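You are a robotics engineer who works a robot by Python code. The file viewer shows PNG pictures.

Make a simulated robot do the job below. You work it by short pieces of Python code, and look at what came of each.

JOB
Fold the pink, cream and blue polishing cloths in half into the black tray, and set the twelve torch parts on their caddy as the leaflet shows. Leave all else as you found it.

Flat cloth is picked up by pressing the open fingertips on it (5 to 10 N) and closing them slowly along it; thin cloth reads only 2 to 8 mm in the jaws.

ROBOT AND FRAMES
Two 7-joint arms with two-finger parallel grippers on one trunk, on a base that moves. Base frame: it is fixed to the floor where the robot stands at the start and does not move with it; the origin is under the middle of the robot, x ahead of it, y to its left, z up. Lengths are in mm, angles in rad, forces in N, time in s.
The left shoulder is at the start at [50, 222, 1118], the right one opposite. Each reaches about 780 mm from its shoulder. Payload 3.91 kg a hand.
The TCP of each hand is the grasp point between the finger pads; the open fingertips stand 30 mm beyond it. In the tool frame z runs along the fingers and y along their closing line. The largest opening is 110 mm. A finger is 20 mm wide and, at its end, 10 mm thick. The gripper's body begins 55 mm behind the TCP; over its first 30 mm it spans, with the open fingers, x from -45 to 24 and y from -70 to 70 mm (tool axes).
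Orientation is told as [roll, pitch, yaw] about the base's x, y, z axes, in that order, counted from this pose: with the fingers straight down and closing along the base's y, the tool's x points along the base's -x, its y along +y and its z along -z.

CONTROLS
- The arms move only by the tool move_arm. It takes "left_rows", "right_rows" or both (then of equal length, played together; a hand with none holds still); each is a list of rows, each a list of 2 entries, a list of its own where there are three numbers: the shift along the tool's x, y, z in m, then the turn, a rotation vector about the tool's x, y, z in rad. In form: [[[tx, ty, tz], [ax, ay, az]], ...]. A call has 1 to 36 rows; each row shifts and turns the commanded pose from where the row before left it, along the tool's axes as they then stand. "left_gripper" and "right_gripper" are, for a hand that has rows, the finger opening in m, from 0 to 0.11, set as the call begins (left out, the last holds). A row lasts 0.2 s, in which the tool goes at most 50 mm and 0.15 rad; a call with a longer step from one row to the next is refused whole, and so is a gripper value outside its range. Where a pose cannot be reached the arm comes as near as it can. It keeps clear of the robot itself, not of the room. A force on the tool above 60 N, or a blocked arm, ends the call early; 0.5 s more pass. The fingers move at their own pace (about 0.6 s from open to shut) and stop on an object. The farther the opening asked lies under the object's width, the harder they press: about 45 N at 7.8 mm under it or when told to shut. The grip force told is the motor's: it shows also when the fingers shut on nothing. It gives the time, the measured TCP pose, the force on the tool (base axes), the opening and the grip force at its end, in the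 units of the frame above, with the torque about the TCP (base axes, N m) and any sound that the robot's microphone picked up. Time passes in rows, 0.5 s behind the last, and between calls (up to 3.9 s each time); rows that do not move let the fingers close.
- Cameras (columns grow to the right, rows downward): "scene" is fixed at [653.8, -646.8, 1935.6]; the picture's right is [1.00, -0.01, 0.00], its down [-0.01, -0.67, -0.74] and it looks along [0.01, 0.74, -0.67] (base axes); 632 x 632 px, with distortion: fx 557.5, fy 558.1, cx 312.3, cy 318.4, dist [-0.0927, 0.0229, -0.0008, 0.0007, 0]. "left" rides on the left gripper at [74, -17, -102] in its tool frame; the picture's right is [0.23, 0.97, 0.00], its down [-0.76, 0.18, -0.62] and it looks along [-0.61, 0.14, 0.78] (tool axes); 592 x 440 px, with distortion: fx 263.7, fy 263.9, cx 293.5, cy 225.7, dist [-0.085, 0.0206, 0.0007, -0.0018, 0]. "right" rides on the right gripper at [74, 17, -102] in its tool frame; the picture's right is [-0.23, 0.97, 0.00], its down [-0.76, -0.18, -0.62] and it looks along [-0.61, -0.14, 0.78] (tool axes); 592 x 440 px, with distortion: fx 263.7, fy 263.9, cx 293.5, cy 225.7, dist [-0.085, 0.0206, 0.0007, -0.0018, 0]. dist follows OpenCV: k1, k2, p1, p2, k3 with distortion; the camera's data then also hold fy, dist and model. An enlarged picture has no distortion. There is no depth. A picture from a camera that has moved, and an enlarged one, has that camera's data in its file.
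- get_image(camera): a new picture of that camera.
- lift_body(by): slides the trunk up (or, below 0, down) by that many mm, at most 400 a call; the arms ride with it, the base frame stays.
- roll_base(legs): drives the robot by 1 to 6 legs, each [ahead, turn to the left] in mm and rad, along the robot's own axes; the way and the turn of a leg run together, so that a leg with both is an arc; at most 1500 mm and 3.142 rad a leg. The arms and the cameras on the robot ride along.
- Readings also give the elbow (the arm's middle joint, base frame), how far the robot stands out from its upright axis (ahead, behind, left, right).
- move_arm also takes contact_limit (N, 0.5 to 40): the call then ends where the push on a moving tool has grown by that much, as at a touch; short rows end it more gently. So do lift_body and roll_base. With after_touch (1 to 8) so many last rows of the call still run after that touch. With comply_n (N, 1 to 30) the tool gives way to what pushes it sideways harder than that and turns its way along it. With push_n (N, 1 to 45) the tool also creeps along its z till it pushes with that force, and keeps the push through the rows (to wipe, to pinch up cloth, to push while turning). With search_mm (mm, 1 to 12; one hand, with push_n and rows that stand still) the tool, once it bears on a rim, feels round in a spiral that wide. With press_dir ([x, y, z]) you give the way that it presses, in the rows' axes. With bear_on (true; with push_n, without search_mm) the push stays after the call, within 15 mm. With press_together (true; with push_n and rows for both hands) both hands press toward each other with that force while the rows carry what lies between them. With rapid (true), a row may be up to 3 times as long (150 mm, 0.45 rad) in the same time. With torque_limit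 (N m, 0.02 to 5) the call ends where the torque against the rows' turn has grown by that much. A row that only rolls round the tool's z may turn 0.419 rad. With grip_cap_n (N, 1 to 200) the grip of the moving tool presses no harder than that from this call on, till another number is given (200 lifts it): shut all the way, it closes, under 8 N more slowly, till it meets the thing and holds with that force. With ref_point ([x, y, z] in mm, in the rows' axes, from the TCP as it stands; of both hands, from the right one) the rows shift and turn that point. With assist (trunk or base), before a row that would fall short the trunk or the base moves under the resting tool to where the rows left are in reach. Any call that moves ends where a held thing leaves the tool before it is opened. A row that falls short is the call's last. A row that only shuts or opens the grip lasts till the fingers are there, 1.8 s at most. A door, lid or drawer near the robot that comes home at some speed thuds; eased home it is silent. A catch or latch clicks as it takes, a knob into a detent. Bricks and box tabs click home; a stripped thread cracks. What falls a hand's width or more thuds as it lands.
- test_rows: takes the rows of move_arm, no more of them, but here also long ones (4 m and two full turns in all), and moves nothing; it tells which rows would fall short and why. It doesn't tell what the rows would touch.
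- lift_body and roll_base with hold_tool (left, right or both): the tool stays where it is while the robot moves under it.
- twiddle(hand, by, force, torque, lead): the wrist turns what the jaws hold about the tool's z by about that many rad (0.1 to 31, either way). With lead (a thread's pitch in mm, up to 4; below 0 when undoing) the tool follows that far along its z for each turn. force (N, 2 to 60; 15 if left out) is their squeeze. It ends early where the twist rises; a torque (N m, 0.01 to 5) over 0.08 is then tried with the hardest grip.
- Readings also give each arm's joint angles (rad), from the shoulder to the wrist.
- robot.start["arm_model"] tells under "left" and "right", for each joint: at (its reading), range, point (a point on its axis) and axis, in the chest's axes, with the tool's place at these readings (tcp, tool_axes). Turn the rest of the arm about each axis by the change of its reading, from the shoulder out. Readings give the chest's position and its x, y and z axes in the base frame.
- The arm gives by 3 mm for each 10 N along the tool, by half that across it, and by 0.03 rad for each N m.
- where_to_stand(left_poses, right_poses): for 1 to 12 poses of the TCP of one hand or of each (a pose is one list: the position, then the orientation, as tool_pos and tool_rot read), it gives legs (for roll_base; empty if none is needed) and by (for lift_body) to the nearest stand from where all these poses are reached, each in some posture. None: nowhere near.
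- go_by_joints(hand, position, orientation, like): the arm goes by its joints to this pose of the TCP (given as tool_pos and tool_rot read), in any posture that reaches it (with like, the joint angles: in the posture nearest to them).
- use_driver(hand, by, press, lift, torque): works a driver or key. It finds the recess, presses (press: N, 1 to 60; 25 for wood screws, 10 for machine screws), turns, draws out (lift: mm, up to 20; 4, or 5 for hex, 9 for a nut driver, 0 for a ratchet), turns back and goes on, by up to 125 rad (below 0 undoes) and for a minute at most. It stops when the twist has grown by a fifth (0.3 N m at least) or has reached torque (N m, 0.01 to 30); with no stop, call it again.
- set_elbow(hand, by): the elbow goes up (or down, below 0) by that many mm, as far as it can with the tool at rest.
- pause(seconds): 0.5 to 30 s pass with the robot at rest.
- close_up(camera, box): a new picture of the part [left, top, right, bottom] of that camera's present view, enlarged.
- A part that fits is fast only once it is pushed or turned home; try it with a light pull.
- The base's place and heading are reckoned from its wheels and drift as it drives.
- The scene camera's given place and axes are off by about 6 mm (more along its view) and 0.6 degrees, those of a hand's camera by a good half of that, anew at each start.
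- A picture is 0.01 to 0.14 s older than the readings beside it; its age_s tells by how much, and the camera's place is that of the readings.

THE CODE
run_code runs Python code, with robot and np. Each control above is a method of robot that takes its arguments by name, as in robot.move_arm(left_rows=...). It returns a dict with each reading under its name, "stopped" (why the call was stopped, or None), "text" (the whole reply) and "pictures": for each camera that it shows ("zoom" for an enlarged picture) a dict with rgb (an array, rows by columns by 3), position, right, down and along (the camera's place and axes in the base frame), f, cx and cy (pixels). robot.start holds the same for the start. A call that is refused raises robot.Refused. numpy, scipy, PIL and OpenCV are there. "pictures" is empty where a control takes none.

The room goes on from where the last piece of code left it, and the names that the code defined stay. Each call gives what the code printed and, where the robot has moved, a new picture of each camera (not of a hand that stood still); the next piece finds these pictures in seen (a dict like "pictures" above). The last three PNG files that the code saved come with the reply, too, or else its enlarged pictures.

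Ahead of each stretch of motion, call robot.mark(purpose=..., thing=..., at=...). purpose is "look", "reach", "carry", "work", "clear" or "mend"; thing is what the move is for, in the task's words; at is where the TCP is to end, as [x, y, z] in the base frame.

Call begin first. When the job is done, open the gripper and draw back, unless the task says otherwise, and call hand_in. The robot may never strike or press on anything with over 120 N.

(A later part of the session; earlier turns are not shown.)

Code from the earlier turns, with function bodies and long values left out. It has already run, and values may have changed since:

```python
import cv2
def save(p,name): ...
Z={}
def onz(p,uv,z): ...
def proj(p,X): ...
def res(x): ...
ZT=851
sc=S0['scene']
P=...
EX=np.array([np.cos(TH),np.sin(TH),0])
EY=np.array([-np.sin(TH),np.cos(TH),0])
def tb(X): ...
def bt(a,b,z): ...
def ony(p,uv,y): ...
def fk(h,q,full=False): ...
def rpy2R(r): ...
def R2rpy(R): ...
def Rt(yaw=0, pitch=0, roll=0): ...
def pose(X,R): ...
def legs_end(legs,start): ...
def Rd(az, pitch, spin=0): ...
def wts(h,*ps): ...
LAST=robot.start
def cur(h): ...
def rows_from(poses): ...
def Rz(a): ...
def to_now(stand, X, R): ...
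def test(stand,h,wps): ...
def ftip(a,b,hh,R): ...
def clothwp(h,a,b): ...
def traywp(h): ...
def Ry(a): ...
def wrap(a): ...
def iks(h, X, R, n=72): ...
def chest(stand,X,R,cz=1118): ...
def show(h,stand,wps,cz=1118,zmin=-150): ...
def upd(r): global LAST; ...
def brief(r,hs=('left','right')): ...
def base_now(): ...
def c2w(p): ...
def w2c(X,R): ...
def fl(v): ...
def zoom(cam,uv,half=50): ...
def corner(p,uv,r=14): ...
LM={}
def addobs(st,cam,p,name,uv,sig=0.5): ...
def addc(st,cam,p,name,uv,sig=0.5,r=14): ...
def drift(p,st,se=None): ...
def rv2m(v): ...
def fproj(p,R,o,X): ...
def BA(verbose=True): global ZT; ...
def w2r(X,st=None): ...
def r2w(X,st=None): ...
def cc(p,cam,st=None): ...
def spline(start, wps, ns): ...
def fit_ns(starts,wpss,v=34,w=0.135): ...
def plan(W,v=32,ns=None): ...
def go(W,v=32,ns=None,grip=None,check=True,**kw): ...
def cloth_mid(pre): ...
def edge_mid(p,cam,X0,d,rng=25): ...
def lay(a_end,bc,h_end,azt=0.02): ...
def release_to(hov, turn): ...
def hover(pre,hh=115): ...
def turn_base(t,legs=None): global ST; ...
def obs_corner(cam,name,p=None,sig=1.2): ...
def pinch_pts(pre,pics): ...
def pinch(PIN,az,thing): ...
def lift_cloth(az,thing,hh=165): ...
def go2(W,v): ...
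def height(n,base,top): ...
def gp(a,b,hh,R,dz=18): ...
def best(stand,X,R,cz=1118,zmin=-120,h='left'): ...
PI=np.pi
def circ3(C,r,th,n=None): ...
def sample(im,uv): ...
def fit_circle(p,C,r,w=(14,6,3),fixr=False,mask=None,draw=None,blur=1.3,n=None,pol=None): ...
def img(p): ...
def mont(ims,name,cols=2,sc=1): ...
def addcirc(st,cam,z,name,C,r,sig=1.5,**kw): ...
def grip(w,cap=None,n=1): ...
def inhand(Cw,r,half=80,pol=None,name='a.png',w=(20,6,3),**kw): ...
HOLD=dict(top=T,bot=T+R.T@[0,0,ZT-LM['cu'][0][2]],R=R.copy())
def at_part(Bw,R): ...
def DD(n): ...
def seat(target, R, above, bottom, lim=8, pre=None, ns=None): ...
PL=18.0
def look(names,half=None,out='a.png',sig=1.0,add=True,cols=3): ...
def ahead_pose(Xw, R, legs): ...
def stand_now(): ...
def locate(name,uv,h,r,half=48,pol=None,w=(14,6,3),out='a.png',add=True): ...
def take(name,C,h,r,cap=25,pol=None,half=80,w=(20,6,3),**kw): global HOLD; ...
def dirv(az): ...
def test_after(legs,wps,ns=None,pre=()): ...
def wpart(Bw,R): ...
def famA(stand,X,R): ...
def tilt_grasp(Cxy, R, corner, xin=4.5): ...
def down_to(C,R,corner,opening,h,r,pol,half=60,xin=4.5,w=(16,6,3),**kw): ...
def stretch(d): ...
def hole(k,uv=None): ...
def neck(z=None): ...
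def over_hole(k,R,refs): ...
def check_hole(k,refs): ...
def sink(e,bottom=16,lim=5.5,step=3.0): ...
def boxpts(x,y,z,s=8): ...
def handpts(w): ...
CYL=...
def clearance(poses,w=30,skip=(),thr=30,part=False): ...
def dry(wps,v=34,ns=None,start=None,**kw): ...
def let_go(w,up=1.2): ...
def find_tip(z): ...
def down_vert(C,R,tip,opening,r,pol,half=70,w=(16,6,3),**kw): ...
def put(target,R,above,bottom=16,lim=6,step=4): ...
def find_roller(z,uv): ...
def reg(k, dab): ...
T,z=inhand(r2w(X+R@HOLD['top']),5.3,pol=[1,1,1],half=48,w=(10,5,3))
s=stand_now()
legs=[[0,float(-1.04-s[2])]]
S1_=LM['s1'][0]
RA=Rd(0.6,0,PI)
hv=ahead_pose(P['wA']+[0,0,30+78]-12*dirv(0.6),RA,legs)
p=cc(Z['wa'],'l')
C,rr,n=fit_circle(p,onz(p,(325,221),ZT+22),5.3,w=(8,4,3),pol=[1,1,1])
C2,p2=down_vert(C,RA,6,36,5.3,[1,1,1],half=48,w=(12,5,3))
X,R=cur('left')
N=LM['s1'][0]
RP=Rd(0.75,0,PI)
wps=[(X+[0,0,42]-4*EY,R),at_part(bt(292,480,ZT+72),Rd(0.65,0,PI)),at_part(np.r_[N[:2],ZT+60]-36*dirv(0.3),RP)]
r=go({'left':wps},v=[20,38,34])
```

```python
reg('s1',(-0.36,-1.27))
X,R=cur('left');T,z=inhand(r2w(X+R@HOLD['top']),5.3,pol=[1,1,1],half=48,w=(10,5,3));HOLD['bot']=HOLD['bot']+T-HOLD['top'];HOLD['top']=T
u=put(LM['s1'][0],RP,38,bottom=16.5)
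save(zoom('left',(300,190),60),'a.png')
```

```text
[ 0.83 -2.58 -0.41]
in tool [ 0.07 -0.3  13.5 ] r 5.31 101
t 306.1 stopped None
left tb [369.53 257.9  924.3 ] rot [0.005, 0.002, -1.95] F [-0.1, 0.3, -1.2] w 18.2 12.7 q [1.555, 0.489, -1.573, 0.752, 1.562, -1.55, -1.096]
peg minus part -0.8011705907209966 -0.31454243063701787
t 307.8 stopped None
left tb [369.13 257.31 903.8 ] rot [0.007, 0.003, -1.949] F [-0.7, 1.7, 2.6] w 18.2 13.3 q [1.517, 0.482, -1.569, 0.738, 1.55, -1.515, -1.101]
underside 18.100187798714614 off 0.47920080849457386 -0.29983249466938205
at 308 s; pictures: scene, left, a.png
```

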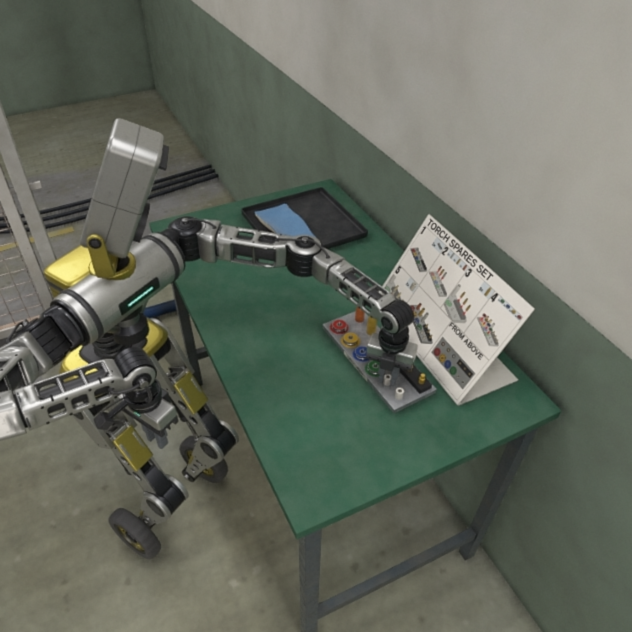

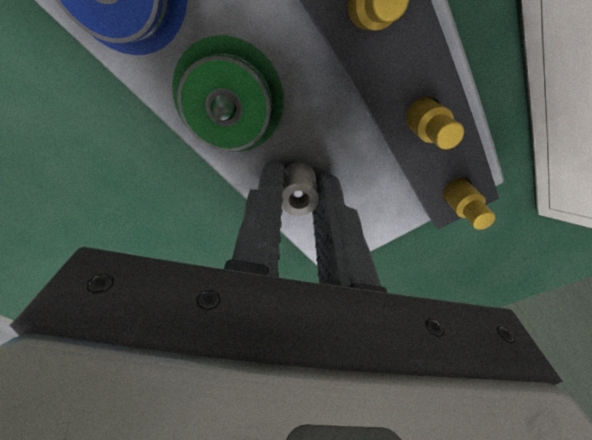

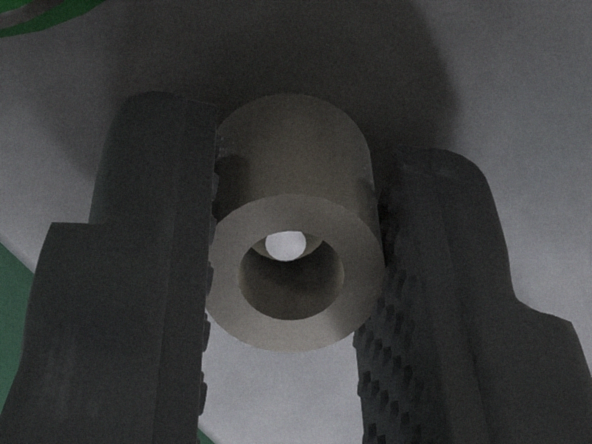

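```python
X,R=cur('left');end=(w2r(bt(70,230,ZT+170)),Rd(-0.2,0,PI))
robot.mark(purpose='clear',thing='white sleeve',at=fl(end[0]))
let_go(28)
r=go({'left':[(X+[0,0,55]-4*EX,R)]},ns=[3])
Xr,Rr_=cur('right')
r=go({'left':[end],'right':[(Xr,Rr_)]},v=34,grip=110)
save(zoom('scene',(380,358),68),'a.png');save(zoom('scene',(300,225),62),'b.png')
zz=zoom('scene',(455,308),98);save(zz,'c.png')
now=robot.get_image(camera='scene')['pictures']['scene']
for nm,(u0,v0,u1,v1) in dict(leaflet=(440,225,535,395),tray=(310,183,368,245),caddy=(385,392,440,414)).items():
    a=cv2.cvtColor(img(sc),cv2.COLOR_RGB2GRAY);b=cv2.cvtColor(img(now),cv2.COLOR_RGB2GRAY);m=cv2.matchTemplate(b[v0-6:v1+6,u0-6:u1+6],a[v0:v1,u0:u1],cv2.TM_CCOEFF_NORMED);print(nm,np.array(np.unravel_index(m.argmax(),m.shape))-6,m.max())
```

```text
t 308.6 stopped None
left tb [369.   257.26 903.2 ] rot [0.007, 0.004, -1.941] F [-0.9, 1.6, -0.3] w 28.2 0.0 q [1.515, 0.482, -1.567, 0.744, 1.548, -1.515, -1.089]
t 309.7 stopped None
left tb [365.01 257.73 959.3 ] rot [0.007, 0.003, -1.951] F [-1.1, 2.0, -1.6] w 28.2 0.1 q [1.63, 0.492, -1.599, 0.775, 1.6, -1.604, -1.079]
t 312.0 stopped None
left tb [  72.47  234.18 1020.7 ] rot [-0.003, 0.002, -2.901] F [0.6, 1.1, 0.0] w 109.8 0.1 q [1.726, 0.237, -1.499, 1.372, 1.698, -1.71, -1.164]
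right tb [-191.92  246.17 1011.9 ] rot [0.0, 0.003, 0.972] F [1.5, -1.9, 0.4] w 109.4 0.0 q [2.19, 0.972, -1.958, 2.238, 1.92, -1.478, -0.38]
leaflet [0 0] 0.9988383
tray [0 0] 0.9034876
caddy [0 0] 0.9483554
at 312 s; pictures: scene, right, left, a.png, b.png, c.png
```

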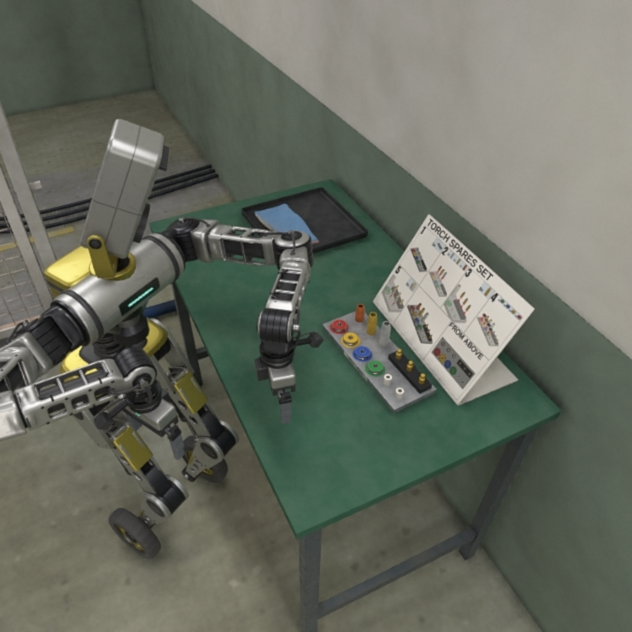

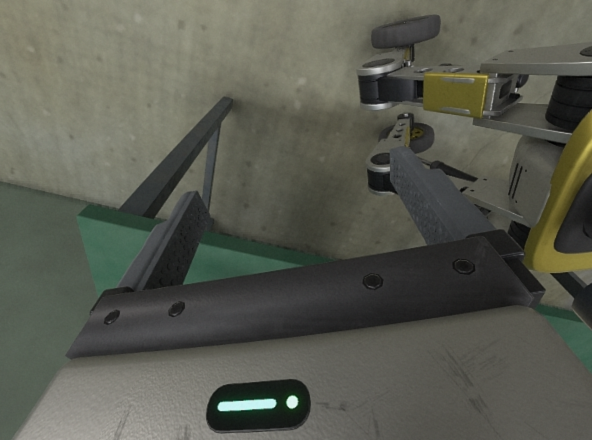

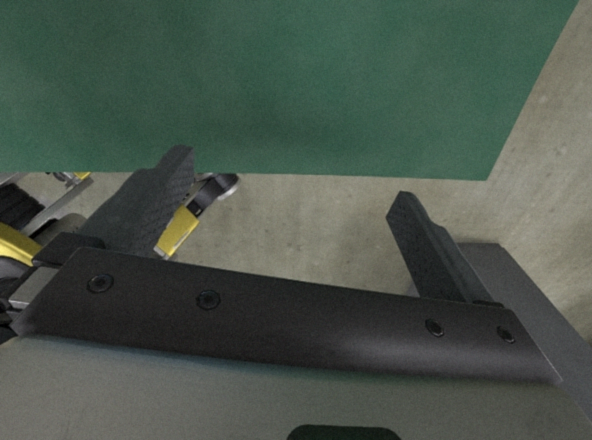

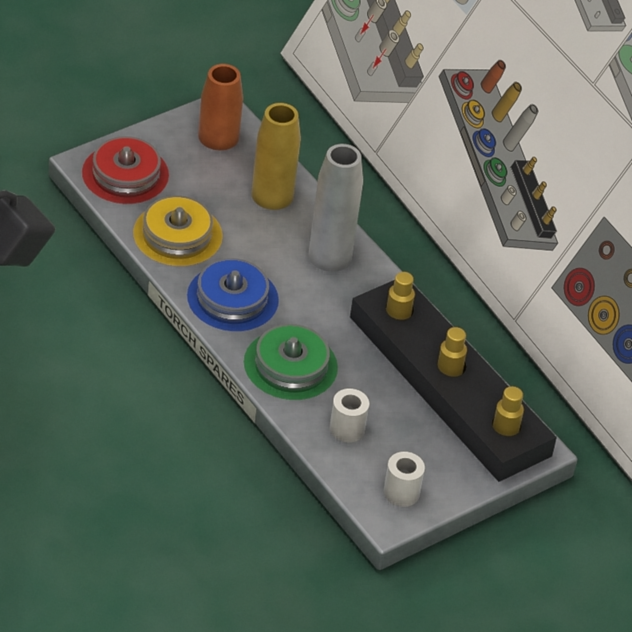

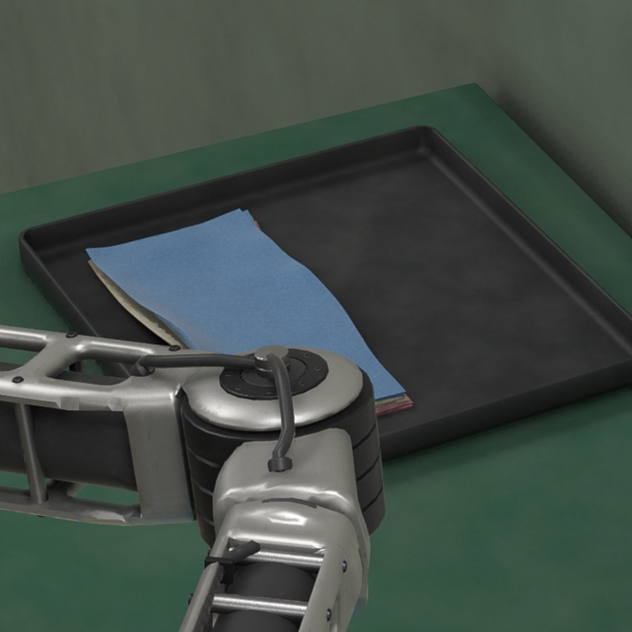

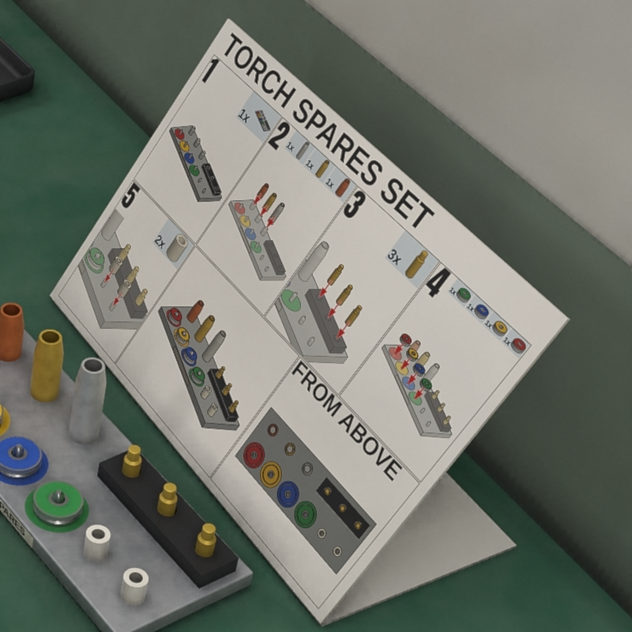

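Request:
hand_in()

```text
Handed in.
```

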